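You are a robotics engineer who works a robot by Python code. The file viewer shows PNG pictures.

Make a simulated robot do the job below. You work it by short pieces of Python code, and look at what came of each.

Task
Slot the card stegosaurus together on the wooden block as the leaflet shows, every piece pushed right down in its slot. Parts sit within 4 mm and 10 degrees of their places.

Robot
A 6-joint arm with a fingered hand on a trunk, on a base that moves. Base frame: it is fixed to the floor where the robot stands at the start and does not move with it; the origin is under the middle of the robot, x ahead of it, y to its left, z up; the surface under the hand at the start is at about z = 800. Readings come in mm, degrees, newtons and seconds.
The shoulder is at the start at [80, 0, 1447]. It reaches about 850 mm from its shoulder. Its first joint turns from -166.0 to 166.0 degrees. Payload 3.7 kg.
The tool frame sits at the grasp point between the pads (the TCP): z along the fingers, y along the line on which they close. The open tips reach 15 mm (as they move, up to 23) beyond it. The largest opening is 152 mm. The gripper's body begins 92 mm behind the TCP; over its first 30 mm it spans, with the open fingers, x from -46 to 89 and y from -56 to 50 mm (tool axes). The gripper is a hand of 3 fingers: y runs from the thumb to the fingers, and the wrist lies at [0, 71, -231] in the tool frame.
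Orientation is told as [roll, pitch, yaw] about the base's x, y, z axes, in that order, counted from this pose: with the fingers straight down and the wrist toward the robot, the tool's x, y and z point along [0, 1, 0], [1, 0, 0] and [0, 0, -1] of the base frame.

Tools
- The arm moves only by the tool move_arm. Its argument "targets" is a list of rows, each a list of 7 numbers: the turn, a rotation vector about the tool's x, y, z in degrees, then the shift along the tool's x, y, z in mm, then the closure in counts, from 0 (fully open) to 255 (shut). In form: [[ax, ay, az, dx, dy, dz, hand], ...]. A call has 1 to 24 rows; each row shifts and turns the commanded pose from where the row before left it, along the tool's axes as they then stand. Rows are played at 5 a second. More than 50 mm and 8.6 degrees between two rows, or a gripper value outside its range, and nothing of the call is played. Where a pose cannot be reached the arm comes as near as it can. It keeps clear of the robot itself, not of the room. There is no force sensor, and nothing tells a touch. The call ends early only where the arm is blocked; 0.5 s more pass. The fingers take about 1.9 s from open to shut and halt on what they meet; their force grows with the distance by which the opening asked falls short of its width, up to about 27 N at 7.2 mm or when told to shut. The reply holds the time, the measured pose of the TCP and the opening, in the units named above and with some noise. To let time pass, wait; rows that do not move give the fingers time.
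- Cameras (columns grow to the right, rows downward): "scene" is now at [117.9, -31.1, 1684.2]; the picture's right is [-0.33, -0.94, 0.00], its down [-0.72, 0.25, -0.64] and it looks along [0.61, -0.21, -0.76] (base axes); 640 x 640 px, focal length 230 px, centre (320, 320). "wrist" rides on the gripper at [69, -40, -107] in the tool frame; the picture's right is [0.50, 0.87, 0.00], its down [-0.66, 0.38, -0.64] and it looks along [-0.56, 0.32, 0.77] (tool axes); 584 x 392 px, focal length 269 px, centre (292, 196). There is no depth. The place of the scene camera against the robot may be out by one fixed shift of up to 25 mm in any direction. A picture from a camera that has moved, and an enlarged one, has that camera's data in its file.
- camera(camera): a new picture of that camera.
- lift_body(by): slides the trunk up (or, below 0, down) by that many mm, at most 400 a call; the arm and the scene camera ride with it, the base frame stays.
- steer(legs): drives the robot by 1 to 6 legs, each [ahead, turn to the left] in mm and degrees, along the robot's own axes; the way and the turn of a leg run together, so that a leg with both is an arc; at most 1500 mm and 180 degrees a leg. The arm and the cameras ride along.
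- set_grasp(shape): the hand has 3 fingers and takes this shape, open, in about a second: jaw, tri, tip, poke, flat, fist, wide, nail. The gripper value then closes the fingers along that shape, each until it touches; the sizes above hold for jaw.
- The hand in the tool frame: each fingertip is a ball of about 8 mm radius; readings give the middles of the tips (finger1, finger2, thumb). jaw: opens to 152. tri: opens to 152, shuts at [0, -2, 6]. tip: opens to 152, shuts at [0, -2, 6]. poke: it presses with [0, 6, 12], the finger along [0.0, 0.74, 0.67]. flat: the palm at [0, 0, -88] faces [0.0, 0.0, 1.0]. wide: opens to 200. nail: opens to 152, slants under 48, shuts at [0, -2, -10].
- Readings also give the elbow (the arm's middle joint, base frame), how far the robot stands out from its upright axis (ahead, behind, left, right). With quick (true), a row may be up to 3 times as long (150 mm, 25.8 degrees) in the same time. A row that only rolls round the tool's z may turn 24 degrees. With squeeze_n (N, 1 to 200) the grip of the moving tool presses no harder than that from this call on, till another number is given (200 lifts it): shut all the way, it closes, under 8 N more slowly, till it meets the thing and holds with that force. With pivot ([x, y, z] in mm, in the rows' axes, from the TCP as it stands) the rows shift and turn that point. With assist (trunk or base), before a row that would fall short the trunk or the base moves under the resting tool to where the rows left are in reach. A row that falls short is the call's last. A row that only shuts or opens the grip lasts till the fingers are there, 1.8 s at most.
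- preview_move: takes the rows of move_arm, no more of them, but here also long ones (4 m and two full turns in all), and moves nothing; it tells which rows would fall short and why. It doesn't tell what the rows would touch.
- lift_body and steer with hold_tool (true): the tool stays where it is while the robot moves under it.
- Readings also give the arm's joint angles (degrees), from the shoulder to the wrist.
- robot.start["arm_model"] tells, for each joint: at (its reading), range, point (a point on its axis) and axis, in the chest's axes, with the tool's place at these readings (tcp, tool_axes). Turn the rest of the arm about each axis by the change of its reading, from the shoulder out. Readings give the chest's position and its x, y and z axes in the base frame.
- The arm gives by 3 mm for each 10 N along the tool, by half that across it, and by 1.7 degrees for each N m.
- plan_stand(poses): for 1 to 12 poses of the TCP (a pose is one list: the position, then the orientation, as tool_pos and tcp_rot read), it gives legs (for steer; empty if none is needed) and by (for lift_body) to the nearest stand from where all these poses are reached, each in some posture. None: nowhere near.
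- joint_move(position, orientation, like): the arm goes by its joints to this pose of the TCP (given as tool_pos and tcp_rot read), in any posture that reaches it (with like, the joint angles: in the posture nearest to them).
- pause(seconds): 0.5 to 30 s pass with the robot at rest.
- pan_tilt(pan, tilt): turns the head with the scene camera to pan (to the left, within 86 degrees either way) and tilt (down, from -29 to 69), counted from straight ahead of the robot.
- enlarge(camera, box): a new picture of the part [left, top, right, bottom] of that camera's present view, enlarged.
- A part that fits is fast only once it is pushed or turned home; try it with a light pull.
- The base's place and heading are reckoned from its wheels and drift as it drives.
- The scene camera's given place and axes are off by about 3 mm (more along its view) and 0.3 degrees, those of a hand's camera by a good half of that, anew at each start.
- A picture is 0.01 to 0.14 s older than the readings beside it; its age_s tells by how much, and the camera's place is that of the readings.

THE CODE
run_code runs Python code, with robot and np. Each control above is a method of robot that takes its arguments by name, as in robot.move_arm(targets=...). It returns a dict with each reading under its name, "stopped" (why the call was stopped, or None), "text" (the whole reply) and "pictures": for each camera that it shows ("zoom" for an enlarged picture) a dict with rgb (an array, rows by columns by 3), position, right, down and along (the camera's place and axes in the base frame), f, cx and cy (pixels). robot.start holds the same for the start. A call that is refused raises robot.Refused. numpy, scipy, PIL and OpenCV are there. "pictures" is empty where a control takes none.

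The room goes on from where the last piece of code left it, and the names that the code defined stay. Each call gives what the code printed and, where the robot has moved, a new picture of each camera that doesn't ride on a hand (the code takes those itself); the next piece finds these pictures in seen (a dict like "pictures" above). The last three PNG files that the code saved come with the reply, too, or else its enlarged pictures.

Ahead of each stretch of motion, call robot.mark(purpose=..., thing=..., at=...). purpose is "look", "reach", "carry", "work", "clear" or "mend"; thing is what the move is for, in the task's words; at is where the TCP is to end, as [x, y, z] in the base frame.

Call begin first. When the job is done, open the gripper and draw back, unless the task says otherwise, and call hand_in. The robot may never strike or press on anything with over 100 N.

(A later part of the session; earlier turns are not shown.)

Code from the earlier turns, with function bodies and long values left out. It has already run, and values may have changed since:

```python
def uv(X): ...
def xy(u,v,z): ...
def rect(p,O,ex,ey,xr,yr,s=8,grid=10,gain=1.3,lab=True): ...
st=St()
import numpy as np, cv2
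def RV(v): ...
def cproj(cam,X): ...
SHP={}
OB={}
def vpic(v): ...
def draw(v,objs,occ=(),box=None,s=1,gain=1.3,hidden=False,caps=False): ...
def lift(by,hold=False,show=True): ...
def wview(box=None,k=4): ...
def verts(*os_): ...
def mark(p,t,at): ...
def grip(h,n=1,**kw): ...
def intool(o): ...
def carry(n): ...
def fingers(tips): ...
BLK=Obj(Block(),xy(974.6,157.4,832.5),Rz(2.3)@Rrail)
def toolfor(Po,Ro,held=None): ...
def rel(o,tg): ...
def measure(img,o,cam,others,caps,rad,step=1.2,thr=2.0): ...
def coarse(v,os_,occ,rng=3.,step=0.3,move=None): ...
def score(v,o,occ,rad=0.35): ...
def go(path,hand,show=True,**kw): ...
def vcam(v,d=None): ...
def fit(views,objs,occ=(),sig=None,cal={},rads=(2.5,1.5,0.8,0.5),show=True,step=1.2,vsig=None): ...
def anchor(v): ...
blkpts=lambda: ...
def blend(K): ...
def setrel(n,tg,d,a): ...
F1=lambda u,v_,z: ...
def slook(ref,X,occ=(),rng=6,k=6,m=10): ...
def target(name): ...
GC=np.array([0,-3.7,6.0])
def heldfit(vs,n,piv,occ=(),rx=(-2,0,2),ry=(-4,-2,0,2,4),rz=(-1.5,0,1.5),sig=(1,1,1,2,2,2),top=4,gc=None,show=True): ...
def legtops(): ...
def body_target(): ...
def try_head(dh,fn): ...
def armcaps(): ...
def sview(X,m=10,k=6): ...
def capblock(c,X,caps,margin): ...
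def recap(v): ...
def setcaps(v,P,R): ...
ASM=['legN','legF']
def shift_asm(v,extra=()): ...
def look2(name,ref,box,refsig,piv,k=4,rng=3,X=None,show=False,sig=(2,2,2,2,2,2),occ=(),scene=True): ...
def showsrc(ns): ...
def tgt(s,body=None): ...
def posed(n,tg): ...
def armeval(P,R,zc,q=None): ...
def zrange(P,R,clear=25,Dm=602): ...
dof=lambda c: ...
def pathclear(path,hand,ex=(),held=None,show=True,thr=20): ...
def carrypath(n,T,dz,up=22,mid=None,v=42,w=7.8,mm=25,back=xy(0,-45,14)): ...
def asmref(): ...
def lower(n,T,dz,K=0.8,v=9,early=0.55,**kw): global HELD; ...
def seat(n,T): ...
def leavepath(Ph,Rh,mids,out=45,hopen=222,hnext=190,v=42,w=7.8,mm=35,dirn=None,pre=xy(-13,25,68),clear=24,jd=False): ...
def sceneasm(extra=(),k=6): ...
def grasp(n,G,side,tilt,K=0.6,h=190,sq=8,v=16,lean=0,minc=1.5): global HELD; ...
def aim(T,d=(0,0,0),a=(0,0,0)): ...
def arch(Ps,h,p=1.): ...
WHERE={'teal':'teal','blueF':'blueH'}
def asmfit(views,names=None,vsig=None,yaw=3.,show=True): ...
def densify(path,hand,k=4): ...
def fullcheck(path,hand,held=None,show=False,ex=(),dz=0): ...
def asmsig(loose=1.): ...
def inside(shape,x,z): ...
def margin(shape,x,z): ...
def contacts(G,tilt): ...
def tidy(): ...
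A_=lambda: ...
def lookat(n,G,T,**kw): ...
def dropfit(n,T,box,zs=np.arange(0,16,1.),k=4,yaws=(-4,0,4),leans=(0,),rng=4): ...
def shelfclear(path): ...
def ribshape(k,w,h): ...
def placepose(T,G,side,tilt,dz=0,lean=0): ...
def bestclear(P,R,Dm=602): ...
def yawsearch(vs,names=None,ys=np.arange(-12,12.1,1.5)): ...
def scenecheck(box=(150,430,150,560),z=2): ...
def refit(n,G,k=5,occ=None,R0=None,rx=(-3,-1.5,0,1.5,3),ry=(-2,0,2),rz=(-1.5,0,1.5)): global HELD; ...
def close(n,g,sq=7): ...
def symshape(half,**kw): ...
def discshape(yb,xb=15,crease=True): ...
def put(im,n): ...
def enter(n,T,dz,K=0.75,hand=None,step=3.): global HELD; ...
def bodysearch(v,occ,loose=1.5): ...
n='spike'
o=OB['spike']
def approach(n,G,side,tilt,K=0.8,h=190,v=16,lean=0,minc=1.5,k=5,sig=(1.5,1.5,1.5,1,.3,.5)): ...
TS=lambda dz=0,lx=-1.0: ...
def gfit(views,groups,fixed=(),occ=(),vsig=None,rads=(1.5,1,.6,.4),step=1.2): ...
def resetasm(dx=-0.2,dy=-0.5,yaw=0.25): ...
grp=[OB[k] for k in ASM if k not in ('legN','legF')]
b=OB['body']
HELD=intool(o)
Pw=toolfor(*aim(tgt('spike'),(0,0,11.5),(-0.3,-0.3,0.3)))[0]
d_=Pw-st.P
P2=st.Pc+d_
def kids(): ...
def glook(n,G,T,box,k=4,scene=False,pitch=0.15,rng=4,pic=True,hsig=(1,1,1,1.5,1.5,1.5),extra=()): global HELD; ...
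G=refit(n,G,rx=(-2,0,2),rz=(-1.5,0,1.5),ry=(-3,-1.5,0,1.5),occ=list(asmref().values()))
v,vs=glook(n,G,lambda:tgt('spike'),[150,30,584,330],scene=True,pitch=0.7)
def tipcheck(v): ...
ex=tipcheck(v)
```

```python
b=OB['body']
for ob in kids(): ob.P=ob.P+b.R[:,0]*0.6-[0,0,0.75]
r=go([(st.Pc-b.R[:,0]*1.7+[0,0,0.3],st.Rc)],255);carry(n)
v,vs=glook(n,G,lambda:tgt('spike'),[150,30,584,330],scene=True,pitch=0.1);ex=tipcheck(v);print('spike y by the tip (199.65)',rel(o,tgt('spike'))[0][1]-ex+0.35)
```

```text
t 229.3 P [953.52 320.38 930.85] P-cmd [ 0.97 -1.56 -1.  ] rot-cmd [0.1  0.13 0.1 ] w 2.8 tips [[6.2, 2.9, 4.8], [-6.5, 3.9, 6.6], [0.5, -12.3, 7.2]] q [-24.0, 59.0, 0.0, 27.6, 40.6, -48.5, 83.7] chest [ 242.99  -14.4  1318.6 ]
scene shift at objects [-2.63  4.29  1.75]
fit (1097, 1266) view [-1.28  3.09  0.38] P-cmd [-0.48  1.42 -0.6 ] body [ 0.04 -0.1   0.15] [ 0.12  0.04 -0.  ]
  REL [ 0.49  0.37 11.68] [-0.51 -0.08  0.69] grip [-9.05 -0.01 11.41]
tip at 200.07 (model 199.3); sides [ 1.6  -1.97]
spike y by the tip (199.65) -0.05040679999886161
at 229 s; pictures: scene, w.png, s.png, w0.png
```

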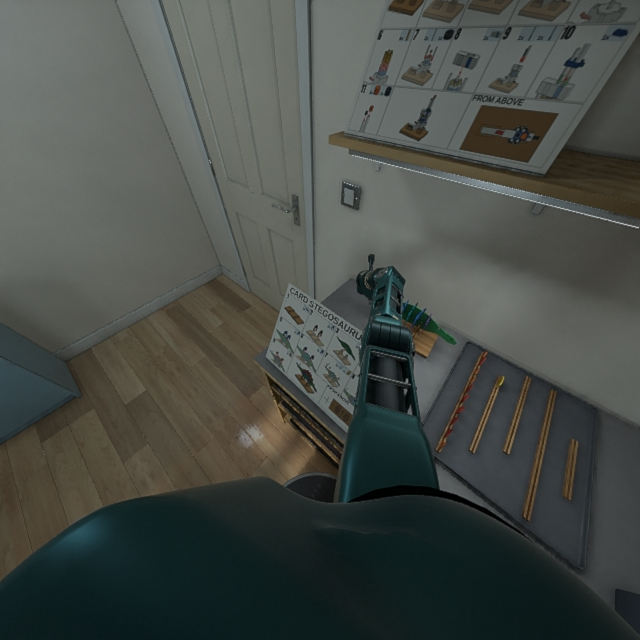

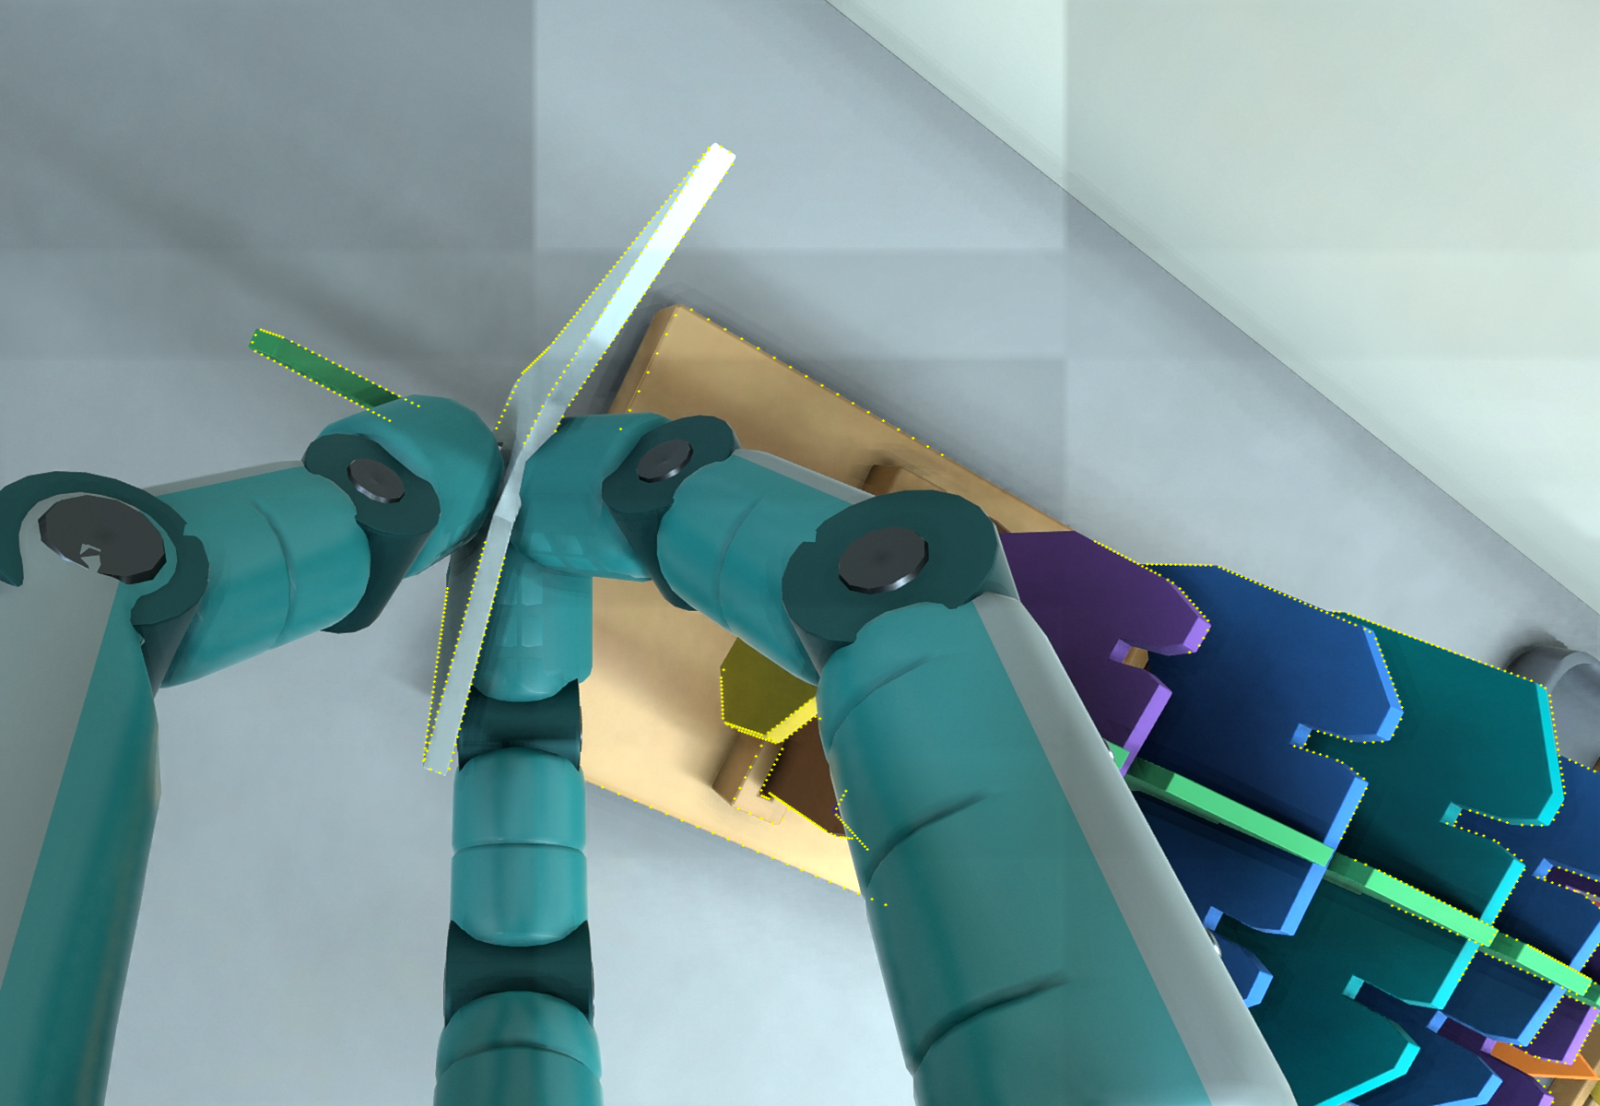

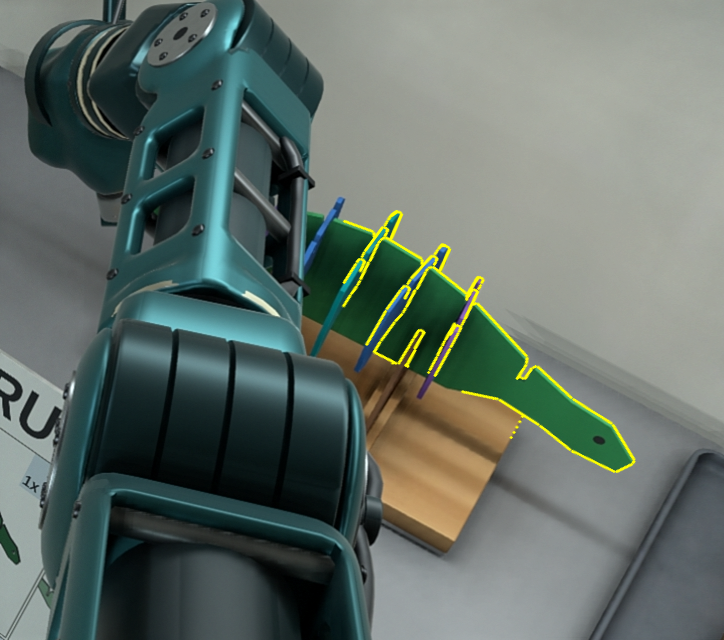

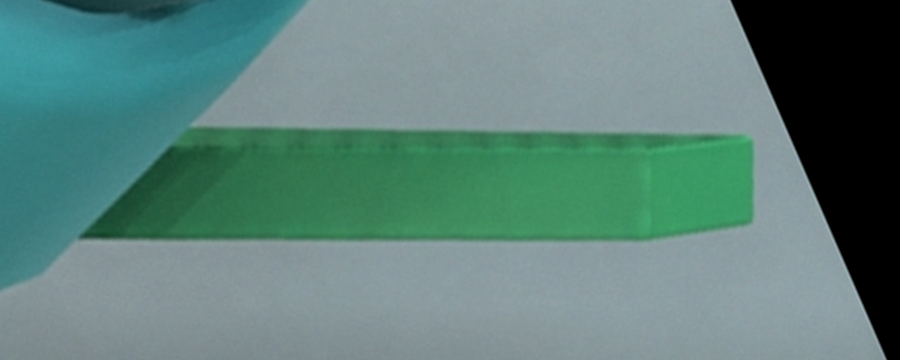

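```python
print(np.round(armeval(st.Pc-[0,0,5.5],st.Rc,st.chest[2]-5.5)[:3]))
mark('work','white spike: into its slot',st.Pc-[0,0,5.5])
r=lift(-5.5);carry(n)
v,vs=glook(n,G,lambda:tgt('spike'),[150,30,584,330],scene=True,pitch=0.7)
```

```text
[601.  27.  22.]
t 230.3 P [953.51 321.83 926.76] P-cmd [ 0.96 -0.11  0.4 ] rot-cmd [0.09 0.04 0.1 ] w 1.7 tips [[6.2, 2.9, 4.8], [-6.5, 3.9, 6.6], [0.5, -12.3, 7.2]] q [-24.0, 59.1, 0.0, 27.4, 40.6, -48.4, 83.6] chest [ 242.16  -13.86 1316.4 ]
scene shift at objects [ 3.94  3.33 -4.85]
fit (1088, 1265) view [-1.08  0.21 -0.23] P-cmd [-0.21  0.61  0.05] body [-0.46  0.73  0.66] [ 0.24  1.46 -0.98]
  REL [-1.17 -0.53 10.4 ] [ 0.82 -0.35  1.37] grip [-9.06 -0.03 11.34]
at 230 s; pictures: scene, w.png, s.png
```

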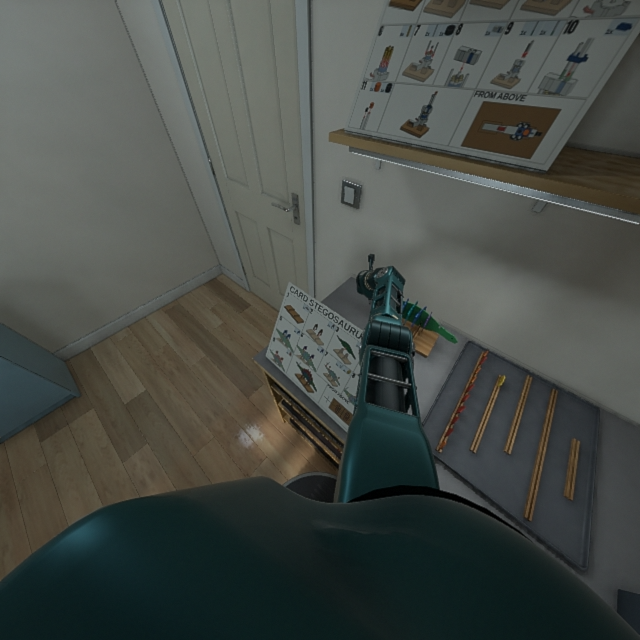

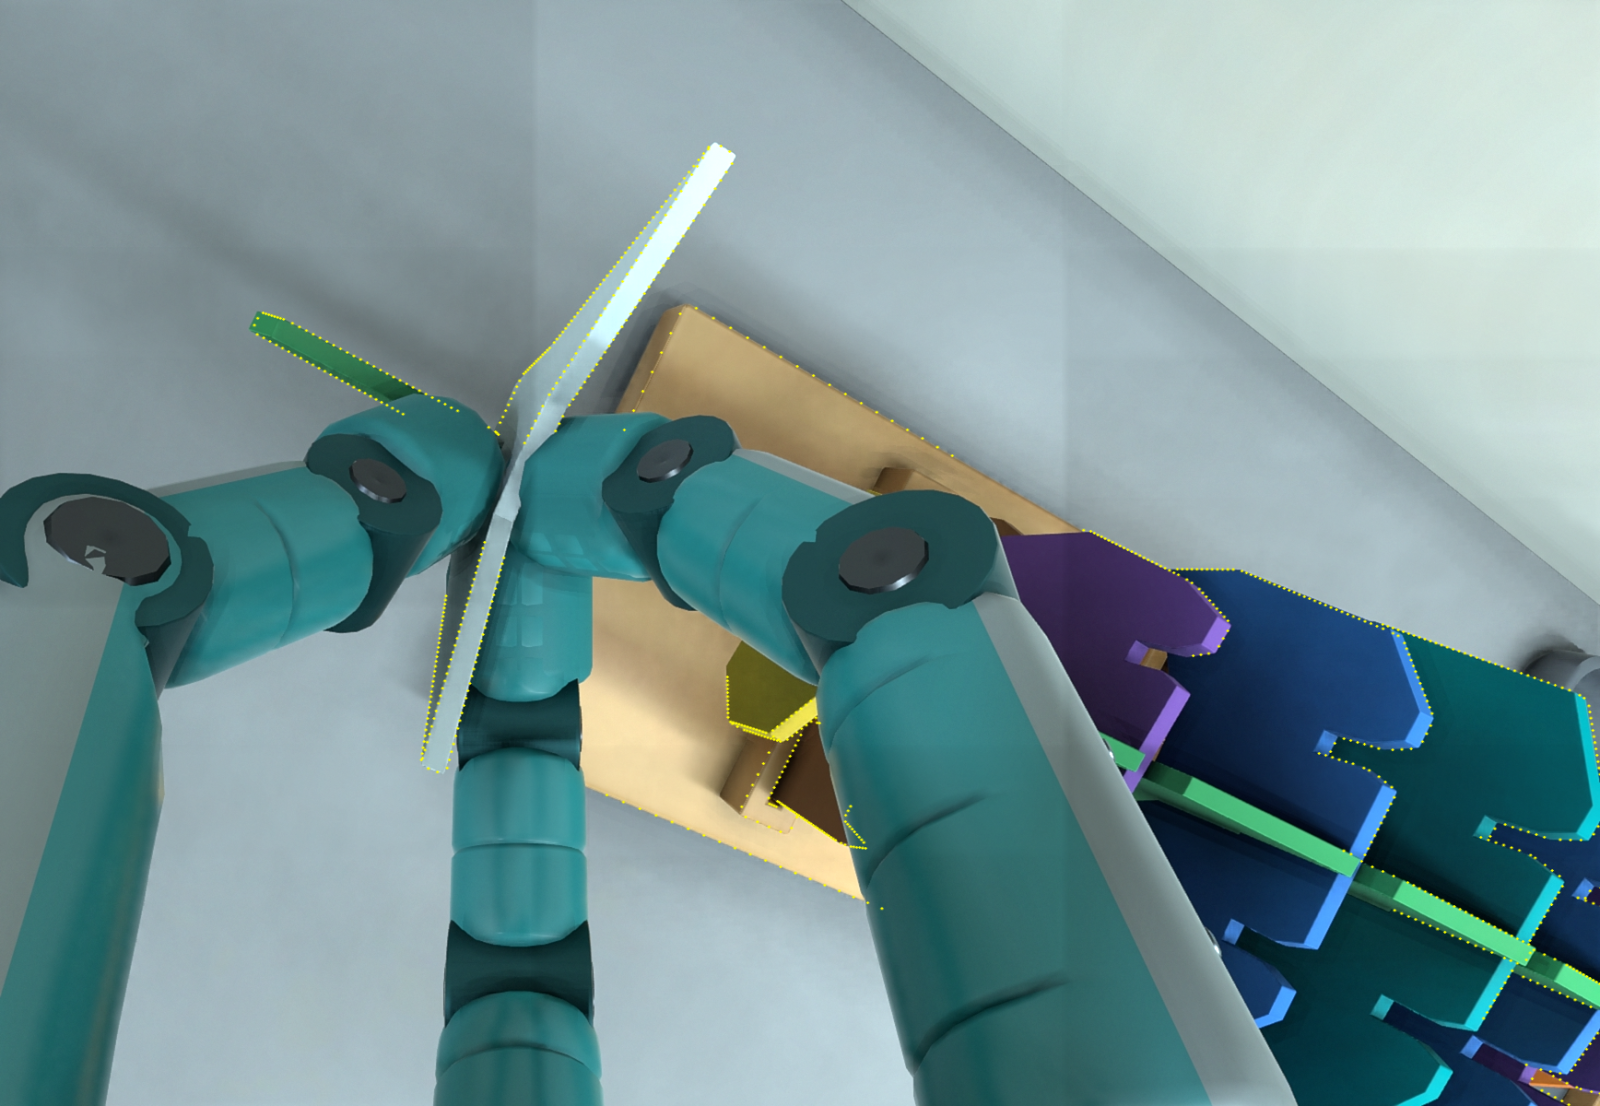

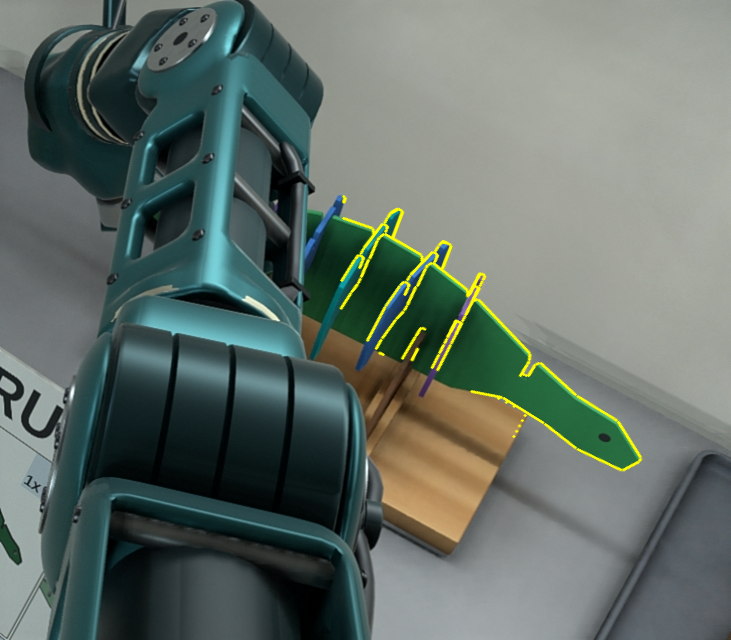

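```python
v6=wview([245,120,342,185],6);v6['e']=v['e'].copy();setcaps(v6,*recap(v6))
a=cv2.resize((255*(np.asarray(v6['img'],float)/255)**0.6).clip(0,255).astype(np.uint8),None,fx=2.6,fy=2.6,interpolation=cv2.INTER_CUBIC);a2=a.copy();cam=vcam(v6)
for ob,col in ((o,(255,0,0)),(OB['body'],(255,255,0))):
    for s_ in (-1.5,1.5):
        p=ob.shape.p;X=ob.P+np.c_[p[:,0],np.full(len(p),s_),p[:,1]]@ob.R.T;q=cproj(cam,X)*2.6
        for i in range(len(q)):
            if np.abs(q[[i-1,i]]).max()<5000: cv2.line(a2,tuple(np.round(q[i-1]*16).astype(int)),tuple(np.round(q[i]*16).astype(int)),col,1,cv2.LINE_AA,4)
for tp in st.r['fingertips']:
    X=st.P+st.R@np.array(tp);z=(X-cam[0])@cam[1][:,2];cv2.circle(a2,tuple(np.round(cproj(cam,X)*2.6).astype(int)),int(8*cam[2]/z*2.6),(255,0,255),1,cv2.LINE_AA)
put(a,'w.png');put(a2,'w0.png')
```

```text
at 230 s; pictures: w.png, w0.png
```

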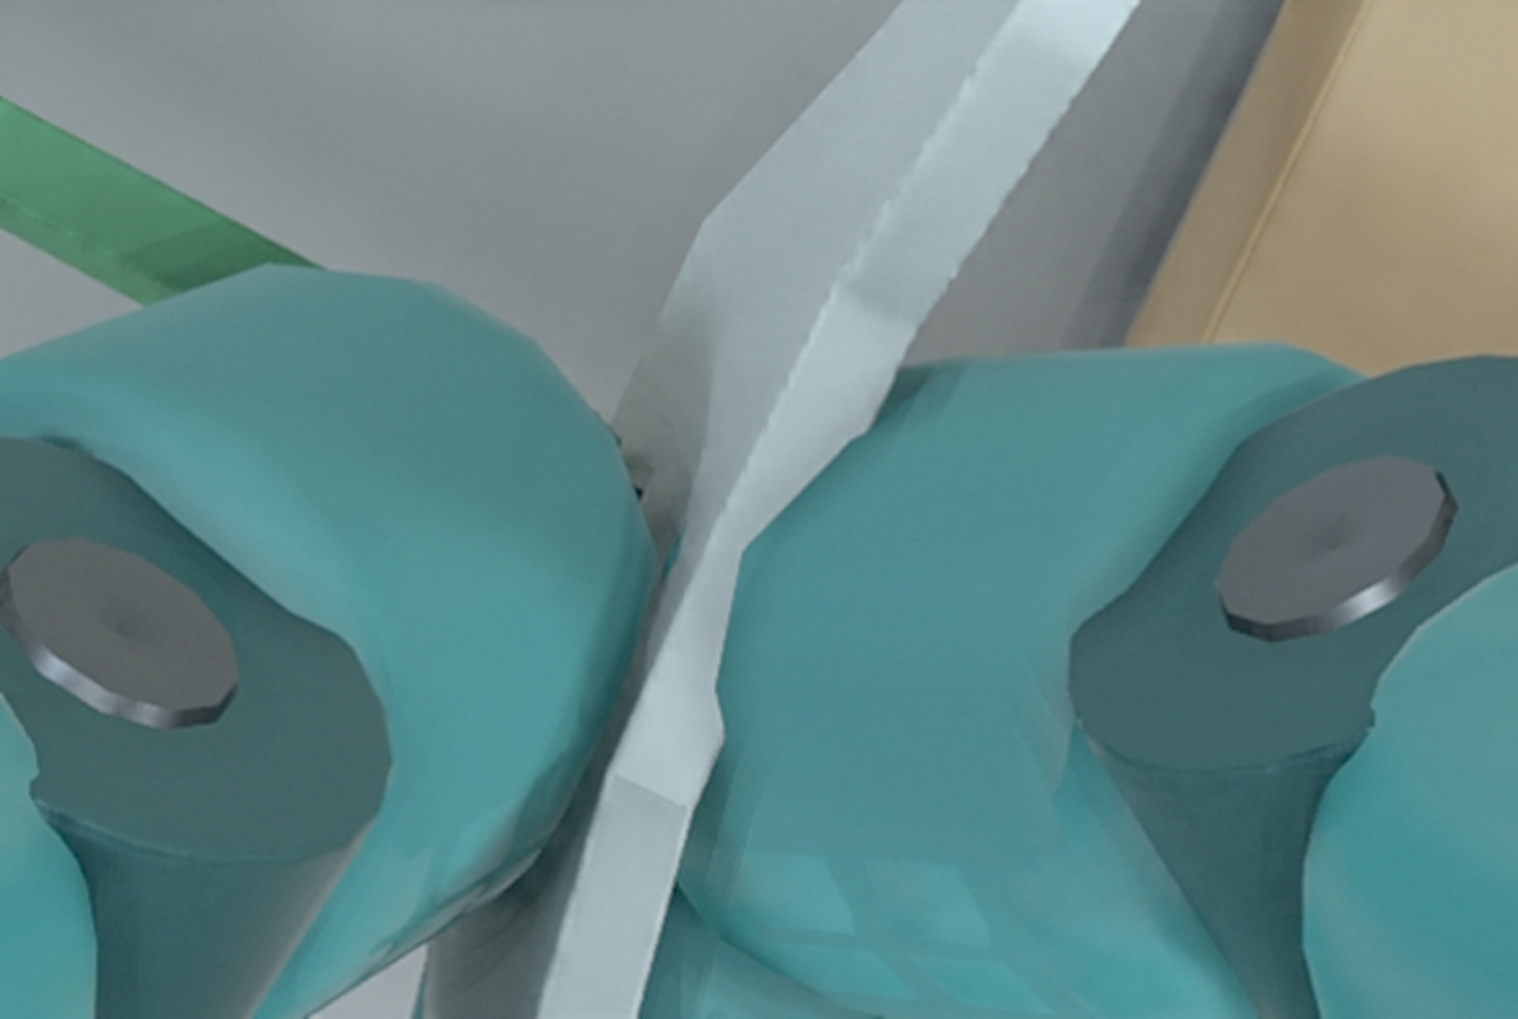

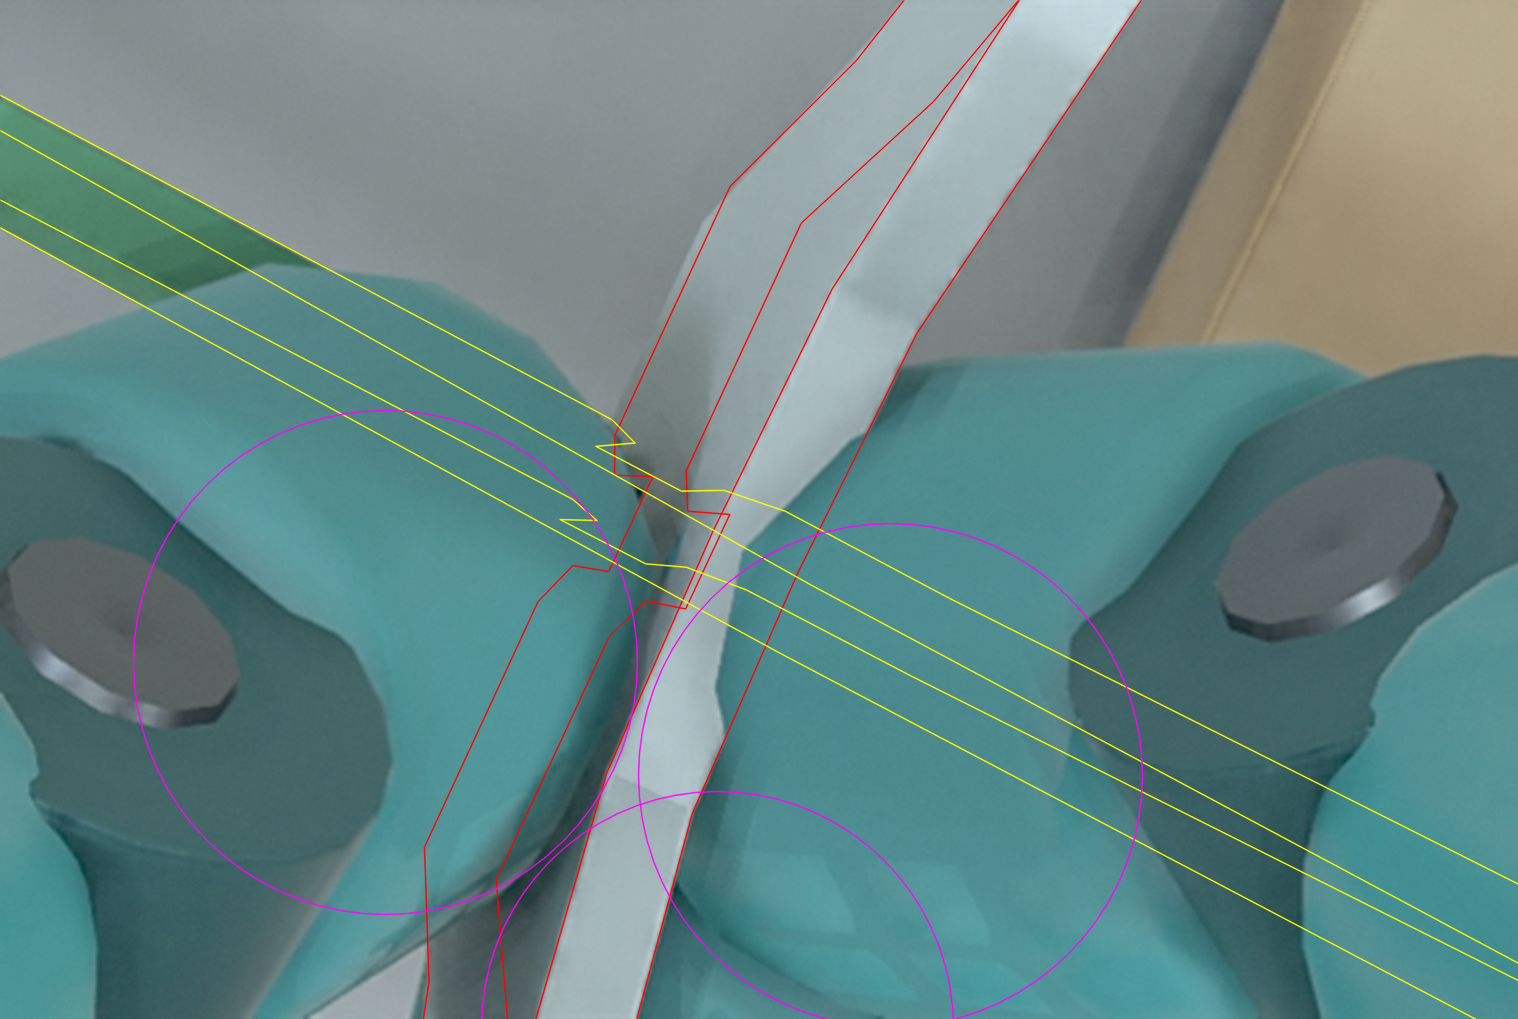

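```python
r=go([(st.Pc+xy(0.9,0.2,2.5),st.Rc)],255);carry(n)
d0,a0=rel(OB['body'],target('body'));resetasm(-0.2,0.6,-0.9)
v,vs=glook(n,G,lambda:tgt('spike'),[150,30,584,330],scene=True,pitch=0.7)
```

```text
t 231.0 P [953.16 320.24 929.59] P-cmd [-0.3  -1.9   0.73] rot-cmd [0.03 0.09 0.05] w 2.8 tips [[6.2, 2.9, 4.8], [-6.5, 3.9, 6.6], [0.5, -12.3, 7.2]] q [-23.9, 58.9, 0.0, 28.1, 40.3, -49.0, 84.1] chest [ 242.07  -13.88 1316.5 ]
scene shift at objects [ 1.58  3.36 -1.83]
fit (920, 1200) view [-0.44  2.64 -1.37] P-cmd [-0.73  0.5  -0.58] body [0.01 0.49 0.36] [ 1.87  0.6  -0.78]
  REL [-1.2  -0.65 10.2 ] [-0.2  -2.03  1.38] grip [-8.99 -0.02 11.29]
at 231 s; pictures: scene, w.png, s.png
```

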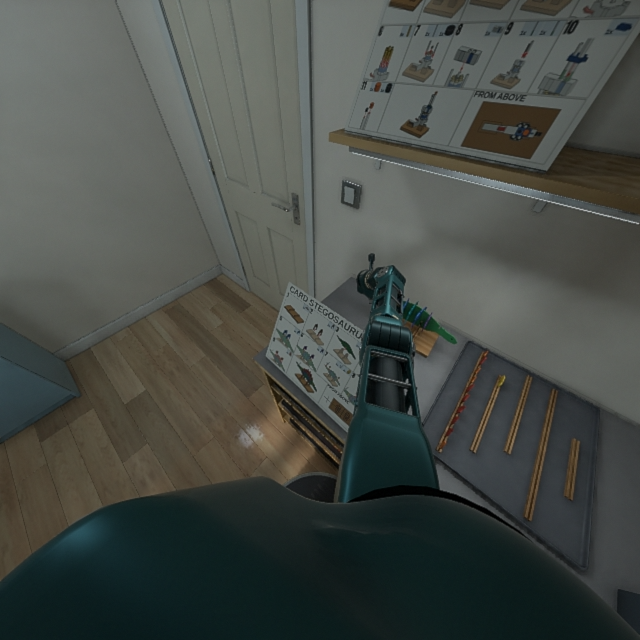

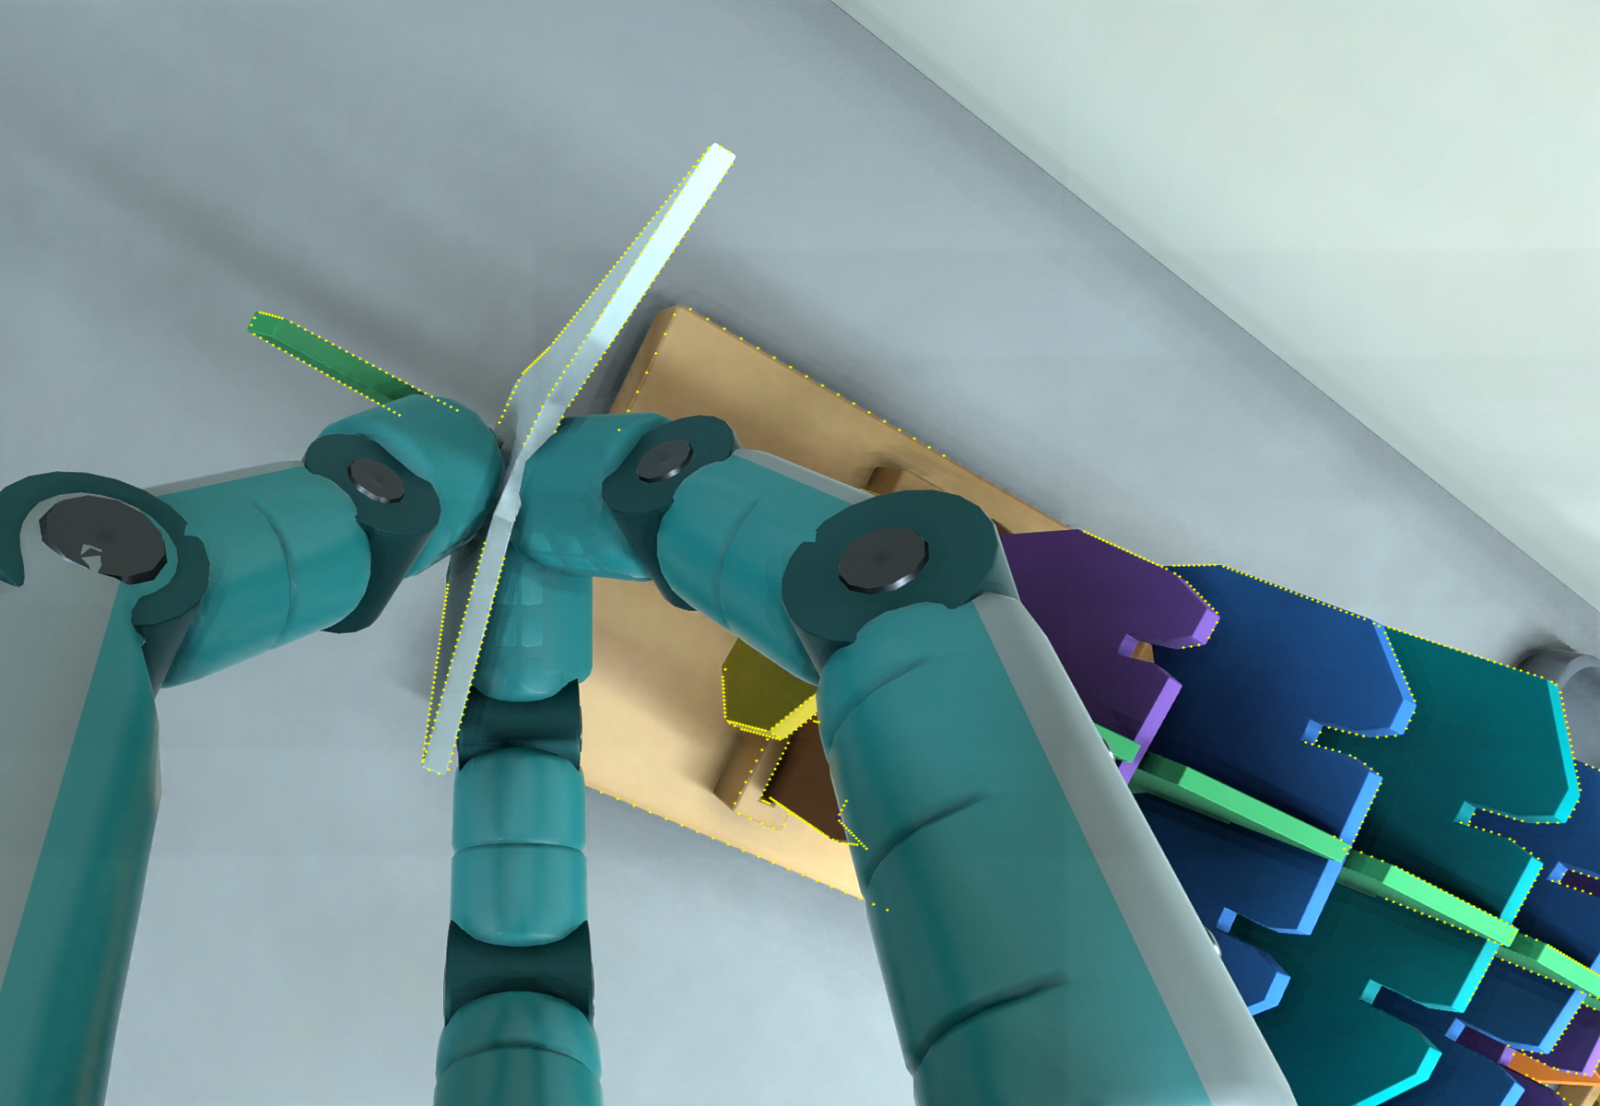

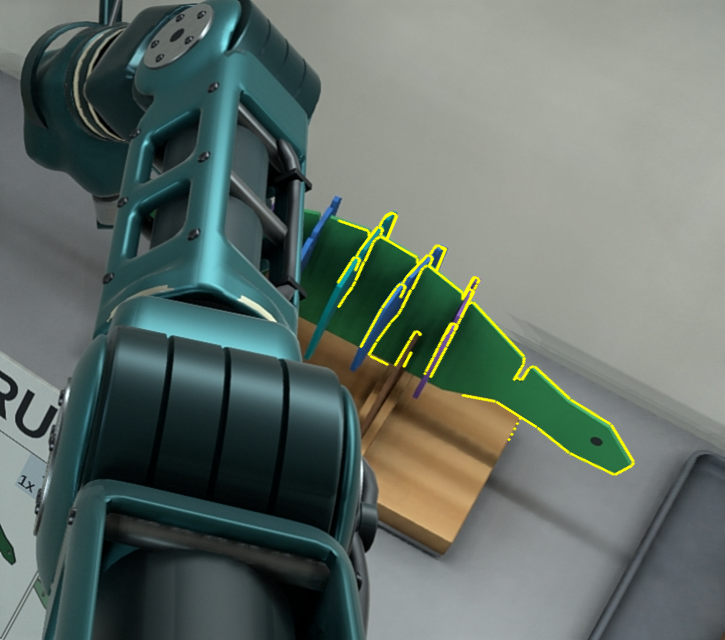

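```python
mark('clear','white spike',st.Pc+[0,0,60]);r=grip(224)
WHERE['spike']='spike'
v,vs=glook(None,None,None,[150,30,584,330],scene=True,pitch=0.7,pic=False)
def settle(n,v,T,zs=np.arange(0,14,1.),yaws=(-6,-3,0,3,6),leans=(0,),pitches=(0,)):
    o=OB[n];allo=[x for k,x in asmref().items() if k!=n];T_=T();c=[]
    for z in zs:
        for y in yaws:
            for l in leans:
                for p in pitches: o.P,o.R=aim(T_,(0,0,z),(l,p,y));c.append((score(v,o,allo,0.7),z,y,l,p))
    c.sort(reverse=True);out=[]
    for s,z,y,l,p in c[:5]:
        o.P,o.R=aim(T_,(0,0,z),(l,p,y));fit([v],{n:o},allo,{'*':[.7,.7,1.5,3,3,3]},rads=(1.5,.8,.5,.4),show=False);out.append((score(v,o,allo),o.P.copy(),o.R.copy()))
    out.sort(key=lambda x:-x[0]);o.P,o.R=out[0][1:]
    print('scores',[round(x[0],1) for x in out],n,*rel(o,T()));put(draw(v,[o]+allo,gain=1.5),'w.png')
settle(n,v,lambda:tgt('spike'),zs=np.arange(0,13,1.5),leans=(-3,0,3),pitches=(-4,0,4))
```

```text
t 232.3 P [953.23 320.35 929.59] P-cmd [-0.23 -1.78  0.74] rot-cmd [0.03 0.1  0.04] w 18.4 tips [[13.2, 7.8, 5.9], [-14.6, 8.8, 6.9], [-0.1, -19.1, 5.9]] q [-23.9, 59.0, 0.0, 28.1, 40.3, -49.0, 84.1] chest [ 242.16  -13.86 1316.5 ]
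scene shift at objects [-4.15  3.9   3.76]
fit (882, 1058) view [-0.44  2.3   0.32] P-cmd [-0.49  1.14  0.91] body [0.57 0.37 0.79] [ 1.22 -0.18 -0.92]
scores [3.8, 3.8, 3.7, 3.7, 3.7] spike [ 0.19 -0.34 -2.45] [-0.34  1.9  -1.69]
at 235 s; pictures: scene, w.png
```

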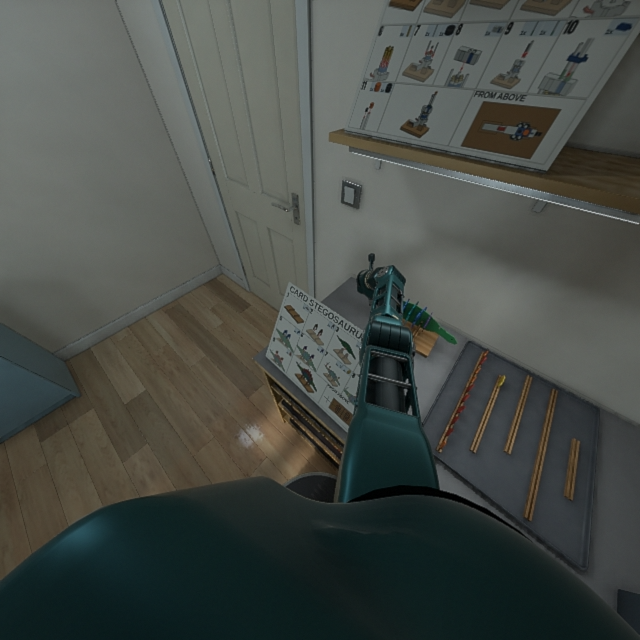

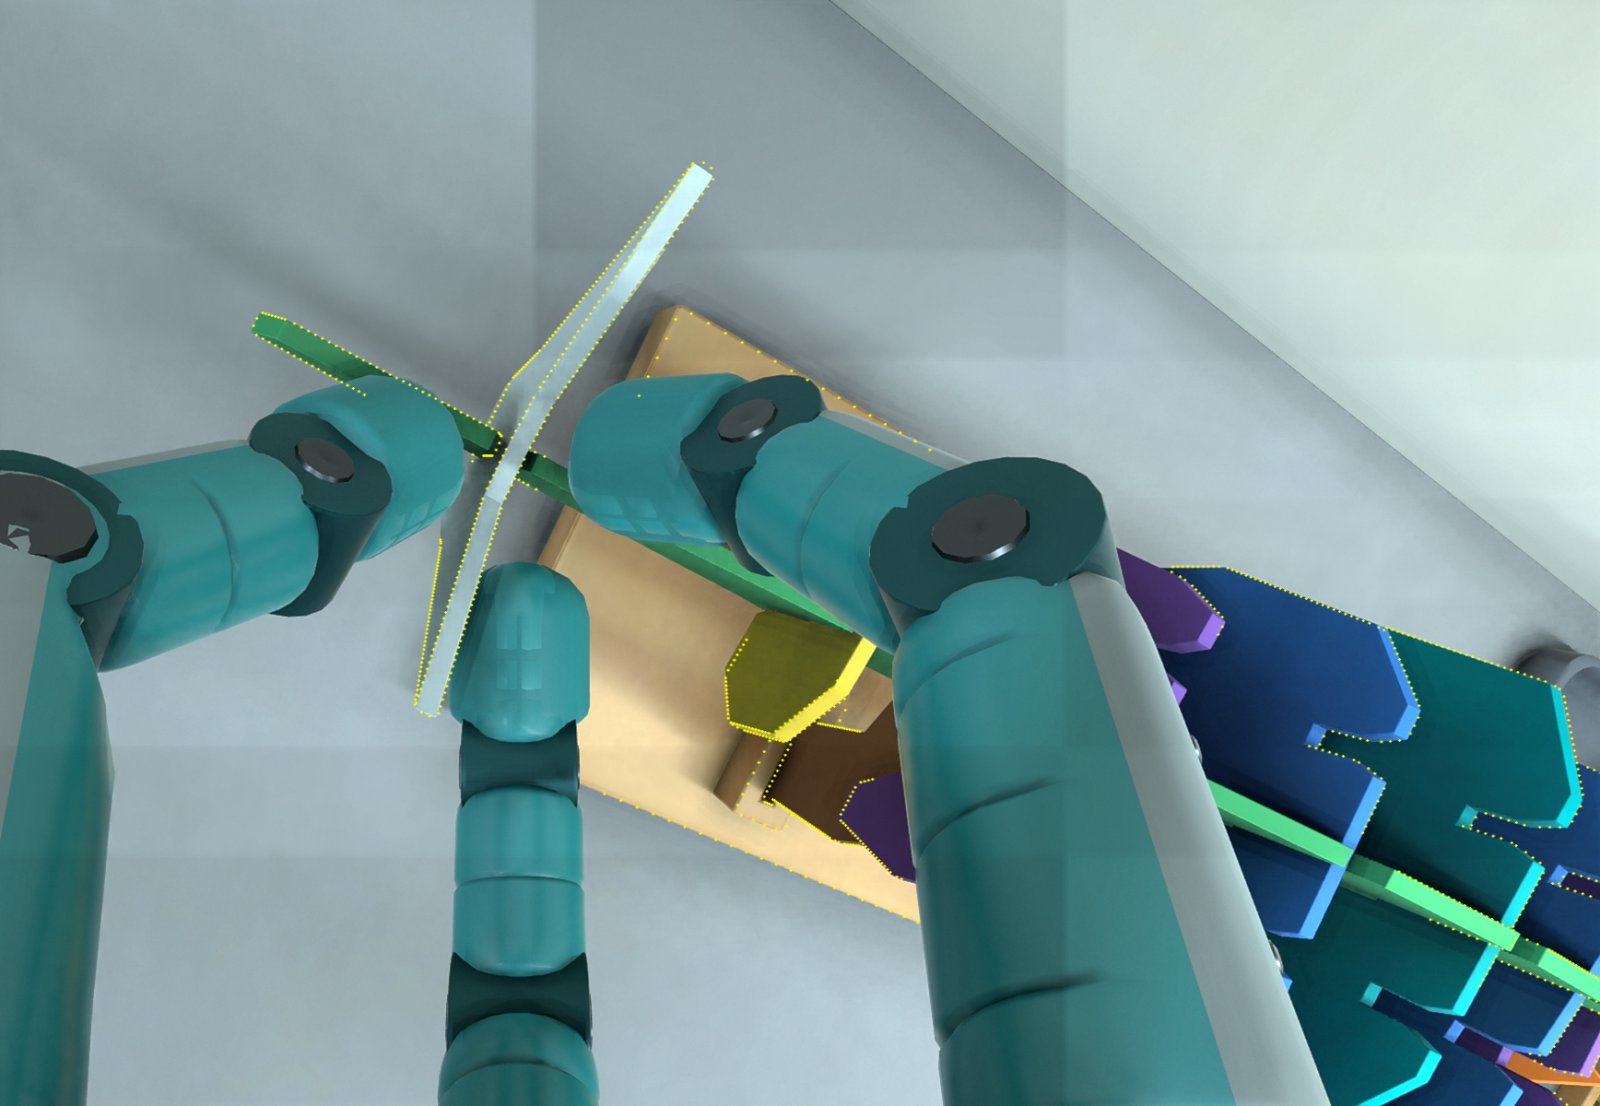

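```python
ASM.append('spike')
vf=wview([200,115,400,250],6);cam=vcam(vf);a=draw(vf,[],gain=1.7);print(st.r['fingertips'])
for tp in ([.866*17.2,.5*17.2,6],[-.866*17.2,.5*17.2,6],[0,-18.2,6]):
    X=vf['TP']+vf['TR']@np.array(tp);z=(X-cam[0])@cam[1][:,2];cv2.circle(a,tuple(np.round(cproj(cam,X)).astype(int)),int(8*cam[2]/z),(255,0,255),1,cv2.LINE_AA)
    for dz in (5,10,15): cv2.circle(a,tuple(np.round(cproj(cam,X+vf['TR'][:,2]*dz)).astype(int)),2,(255,255,0),-1)
    cv2.circle(a,tuple(np.round(cproj(cam,X)).astype(int)),3,(255,0,255),-1)
for A_,B_,r_ in fingers([[.866*17.2,.5*17.2,6],[-.866*17.2,.5*17.2,6],[0,-18.2,6]]):
    cv2.line(a,*[tuple(np.round(cproj(cam,vf['TP']+vf['TR']@q)).astype(int)) for q in (A_,B_)],(255,128,0),1)
put(a,'w.png')
```

```text
[[13.2, 7.8, 5.9], [-14.6, 8.8, 6.9], [-0.1, -19.1, 5.9]]
at 235 s; pictures: w.png
```

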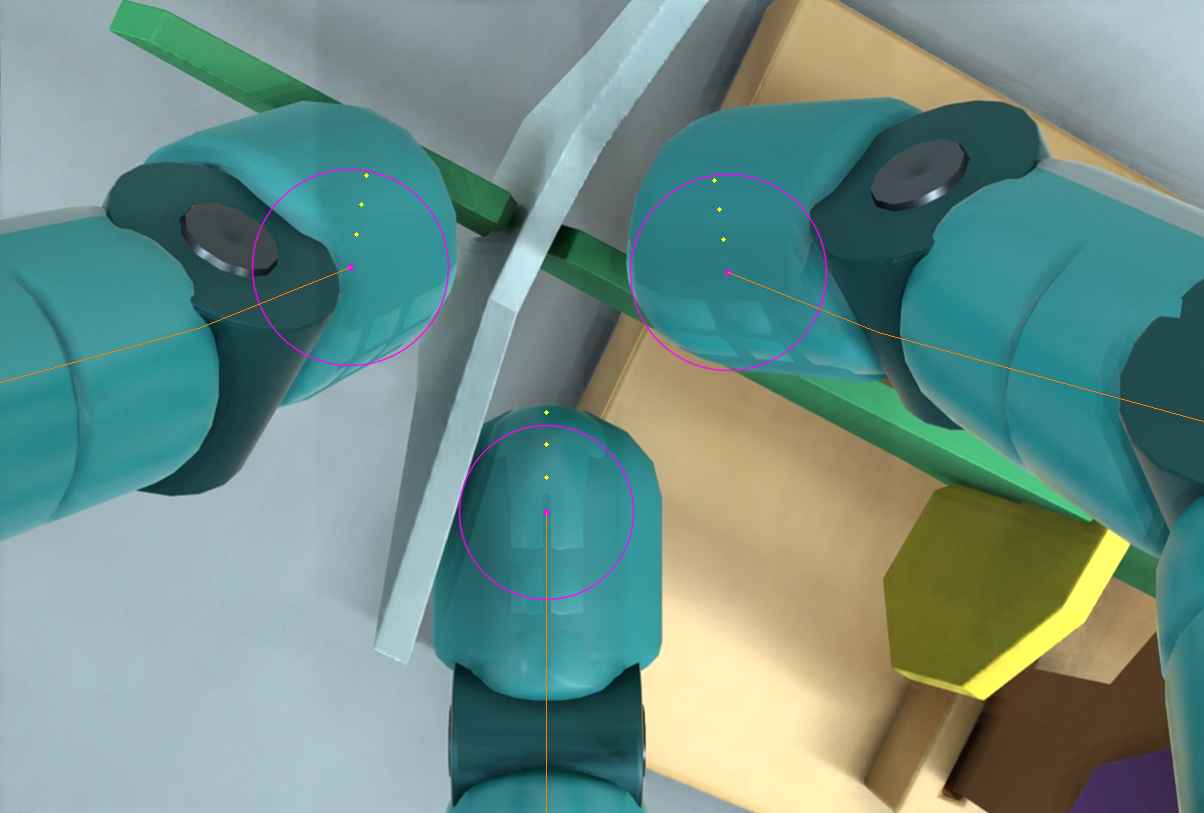

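```python
_fingers=fingers
EE=np.array([[.866,.5,0],[-.866,.5,0],[0,-1,0]])
def fingers(tips):
    caps=_fingers(tips)
    for i in range(3):
        tp,Dj,_=caps[3*i];caps[3*i]=(tp+EE[i]*2.4+[0,0,2.2],Dj+EE[i]*1.0,10.6);Dj,Kj,r_=caps[3*i+1];caps[3*i+1]=(Dj+EE[i]*1.0,Kj,10.2)
    return caps
def handpts(d,dt=None):
    dt=max(d,11.4) if dt is None else dt
    Xs=[];rs=[]
    for i,(a,b_,r_) in enumerate(fingers([[.866*d,.5*d,5.7],[-.866*d,.5*d,5.7],[0,-dt,5.9]])):
        Xs.append(np.linspace(a,b_,10));rs+=[r_+(0.2 if i%3<2 else 1)]*10
    Xs+=[np.linspace([69,-40,-107],[30,-20,-125],5),np.array([[0,0,-125],[0,0,-146]])];rs+=[22]*5+[52,52]
    return np.vstack(Xs),np.array(rs)
def handclear(P,R,d,objs,show=True):
    X,rs=handpts(d);X=P+X@R.T;out={}
    for n_,ob in objs.items():
        dd=ob.shape.sdf3((X-ob.P)@ob.R)-rs;out[n_]=(round(float(dd.min()),1),int(dd.argmin()))
    out['floor']=(round(float((X[:,2]-rs).min()-802.3),1),0)
    return {k:v for k,v in sorted(out.items(),key=lambda kv:kv[1][0]) if v[0]<20}
resetasm(0,0,-0.3);OB['spike'].P,OB['spike'].R=aim(tgt('spike'),a=(0,0,-1.7));oo={k:OB[k] for k in ASM}
print('check on the spike/disc just placed:',handclear(*placepose(tgt('spike'),(-9,11.3),-1,33,10.3),7.3,{'body':OB['body']}),handclear(*placepose(tgt('yelT'),(-5.3,11.6),-1,28,14.3),7.3,{'body':OB['body']}))
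def contacts2(G,tilt):
    c,s=np.cos(np.radians(tilt)),np.sin(np.radians(tilt));x,z=G[0]+1.5*s,G[1]-1.5*c;return [(x-7.6*c,z-7.6*s),(x,z),(x+7.6*c,z+7.6*s)]
T=tgt('yelH')
for side,ts in ((-1,(36,42)),(1,(24,30))):
  for G_ in ((-5,11.5),(-8,11.5),(-11,10),(-13,8),(-14.5,7),(-15.5,5)):
    for t in ts:
        dzs=[dz for dz in np.arange(5,26,.5) if min([c[0] for c in handclear(*placepose(T,G_,side,t,dz),7.3,oo).values()]+[9])>0]
        dz=dzs[0] if dzs else 26
        print(side,G_,t,'marg',[round(margin(SHP['yellow'],*c),1) for c in contacts2(G_,t)],'dz',dz,handclear(*placepose(T,G_,side,t,dz),dof(230),oo))
```

```text
check on the spike/disc just placed: {'body': (-1.2, 60)} {'body': (-2.9, 0)}
-1 (-5, 11.5) 36 marg [8.1, 5.7, 1.2] dz 23.0 {'body': (-1.7, 60), 'purF': (11.3, 72)}
-1 (-5, 11.5) 42 marg [8.9, 5.6, 0.5] dz 23.0 {'body': (-1.6, 60), 'purF': (10.0, 72)}
-1 (-8, 11.5) 36 marg [6.3, 5.7, 1.2] dz 21.5 {'body': (-1.6, 60), 'purF': (9.9, 71)}
-1 (-8, 11.5) 42 marg [7.1, 5.6, 0.5] dz 21.5 {'body': (-1.6, 60), 'purF': (8.7, 72)}
-1 (-11, 10) 36 marg [5.2, 5.8, 2.7] dz 20.5 {'body': (-0.9, 60), 'purF': (8.1, 72)}
-1 (-11, 10) 42 marg [5.9, 5.8, 2.0] dz 20.5 {'body': (-1.0, 60), 'purF': (7.5, 71)}
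-1 (-13, 8) 36 marg [3.5, 6.2, 4.7] dz 18.5 {'body': (-0.4, 60), 'purF': (6.0, 72)}
-1 (-13, 8) 42 marg [4.2, 6.2, 4.0] dz 19.0 {'body': (-0.4, 60), 'purF': (6.2, 72)}
-1 (-14.5, 7) 36 marg [2.2, 6.1, 5.7] dz 11.5 {'body': (1.0, 60), 'purF': (2.2, 73)}
-1 (-14.5, 7) 42 marg [2.9, 6.1, 5.0] dz 10.5 {'body': (0.8, 60), 'purF': (2.1, 73)}
-1 (-15.5, 5) 36 marg [1.5, 6.9, 7.2] dz 13.0 {'body': (2.0, 60), 'purF': (2.3, 73)}
-1 (-15.5, 5) 42 marg [2.1, 7.0, 6.4] dz 12.0 {'body': (1.8, 60), 'purF': (2.4, 73)}
1 (-5, 11.5) 24 marg [6.5, 5.9, 2.8] dz 19.0 {'body': (3.5, 30), 'purF': (13.8, 8)}
1 (-5, 11.5) 30 marg [7.3, 5.8, 2.0] dz 19.5 {'body': (4.6, 30), 'purF': (13.5, 8)}
1 (-8, 11.5) 24 marg [4.7, 5.9, 2.8] dz 19.0 {'body': (2.0, 30), 'purF': (14.4, 7)}
1 (-8, 11.5) 30 marg [5.5, 5.8, 2.0] dz 18.0 {'body': (2.1, 30), 'purF': (13.9, 7)}
1 (-11, 10) 24 marg [4.0, 5.7, 4.3] dz 20.5 {'body': (1.0, 30), 'purF': (14.9, 5)}
1 (-11, 10) 30 marg [4.6, 5.8, 3.5] dz 19.5 {'body': (1.3, 30), 'purF': (14.5, 6)}
1 (-13, 8) 24 marg [2.3, 6.2, 6.3] dz 22.0 {'body': (0.3, 30), 'purF': (15.2, 5)}
1 (-13, 8) 30 marg [2.9, 6.2, 5.5] dz 21.0 {'body': (0.8, 30), 'purF': (14.9, 6)}
1 (-14.5, 7) 24 marg [0.9, 6.1, 7.3] dz 22.5 {'body': (-0.1, 30), 'purF': (15.5, 4)}
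1 (-14.5, 7) 30 marg [1.5, 6.1, 6.5] dz 21.5 {'body': (0.3, 30), 'purF': (15.2, 5)}
1 (-15.5, 5) 24 marg [0.2, 6.7, 8.7] dz 24.0 {'body': (-0.6, 30), 'purF': (15.7, 4)}
1 (-15.5, 5) 30 marg [0.8, 6.8, 8.0] dz 23.0 {'body': (-0.1, 30), 'purF': (15.4, 5)}
at 235 s; pictures: none, as the robot has not moved
```

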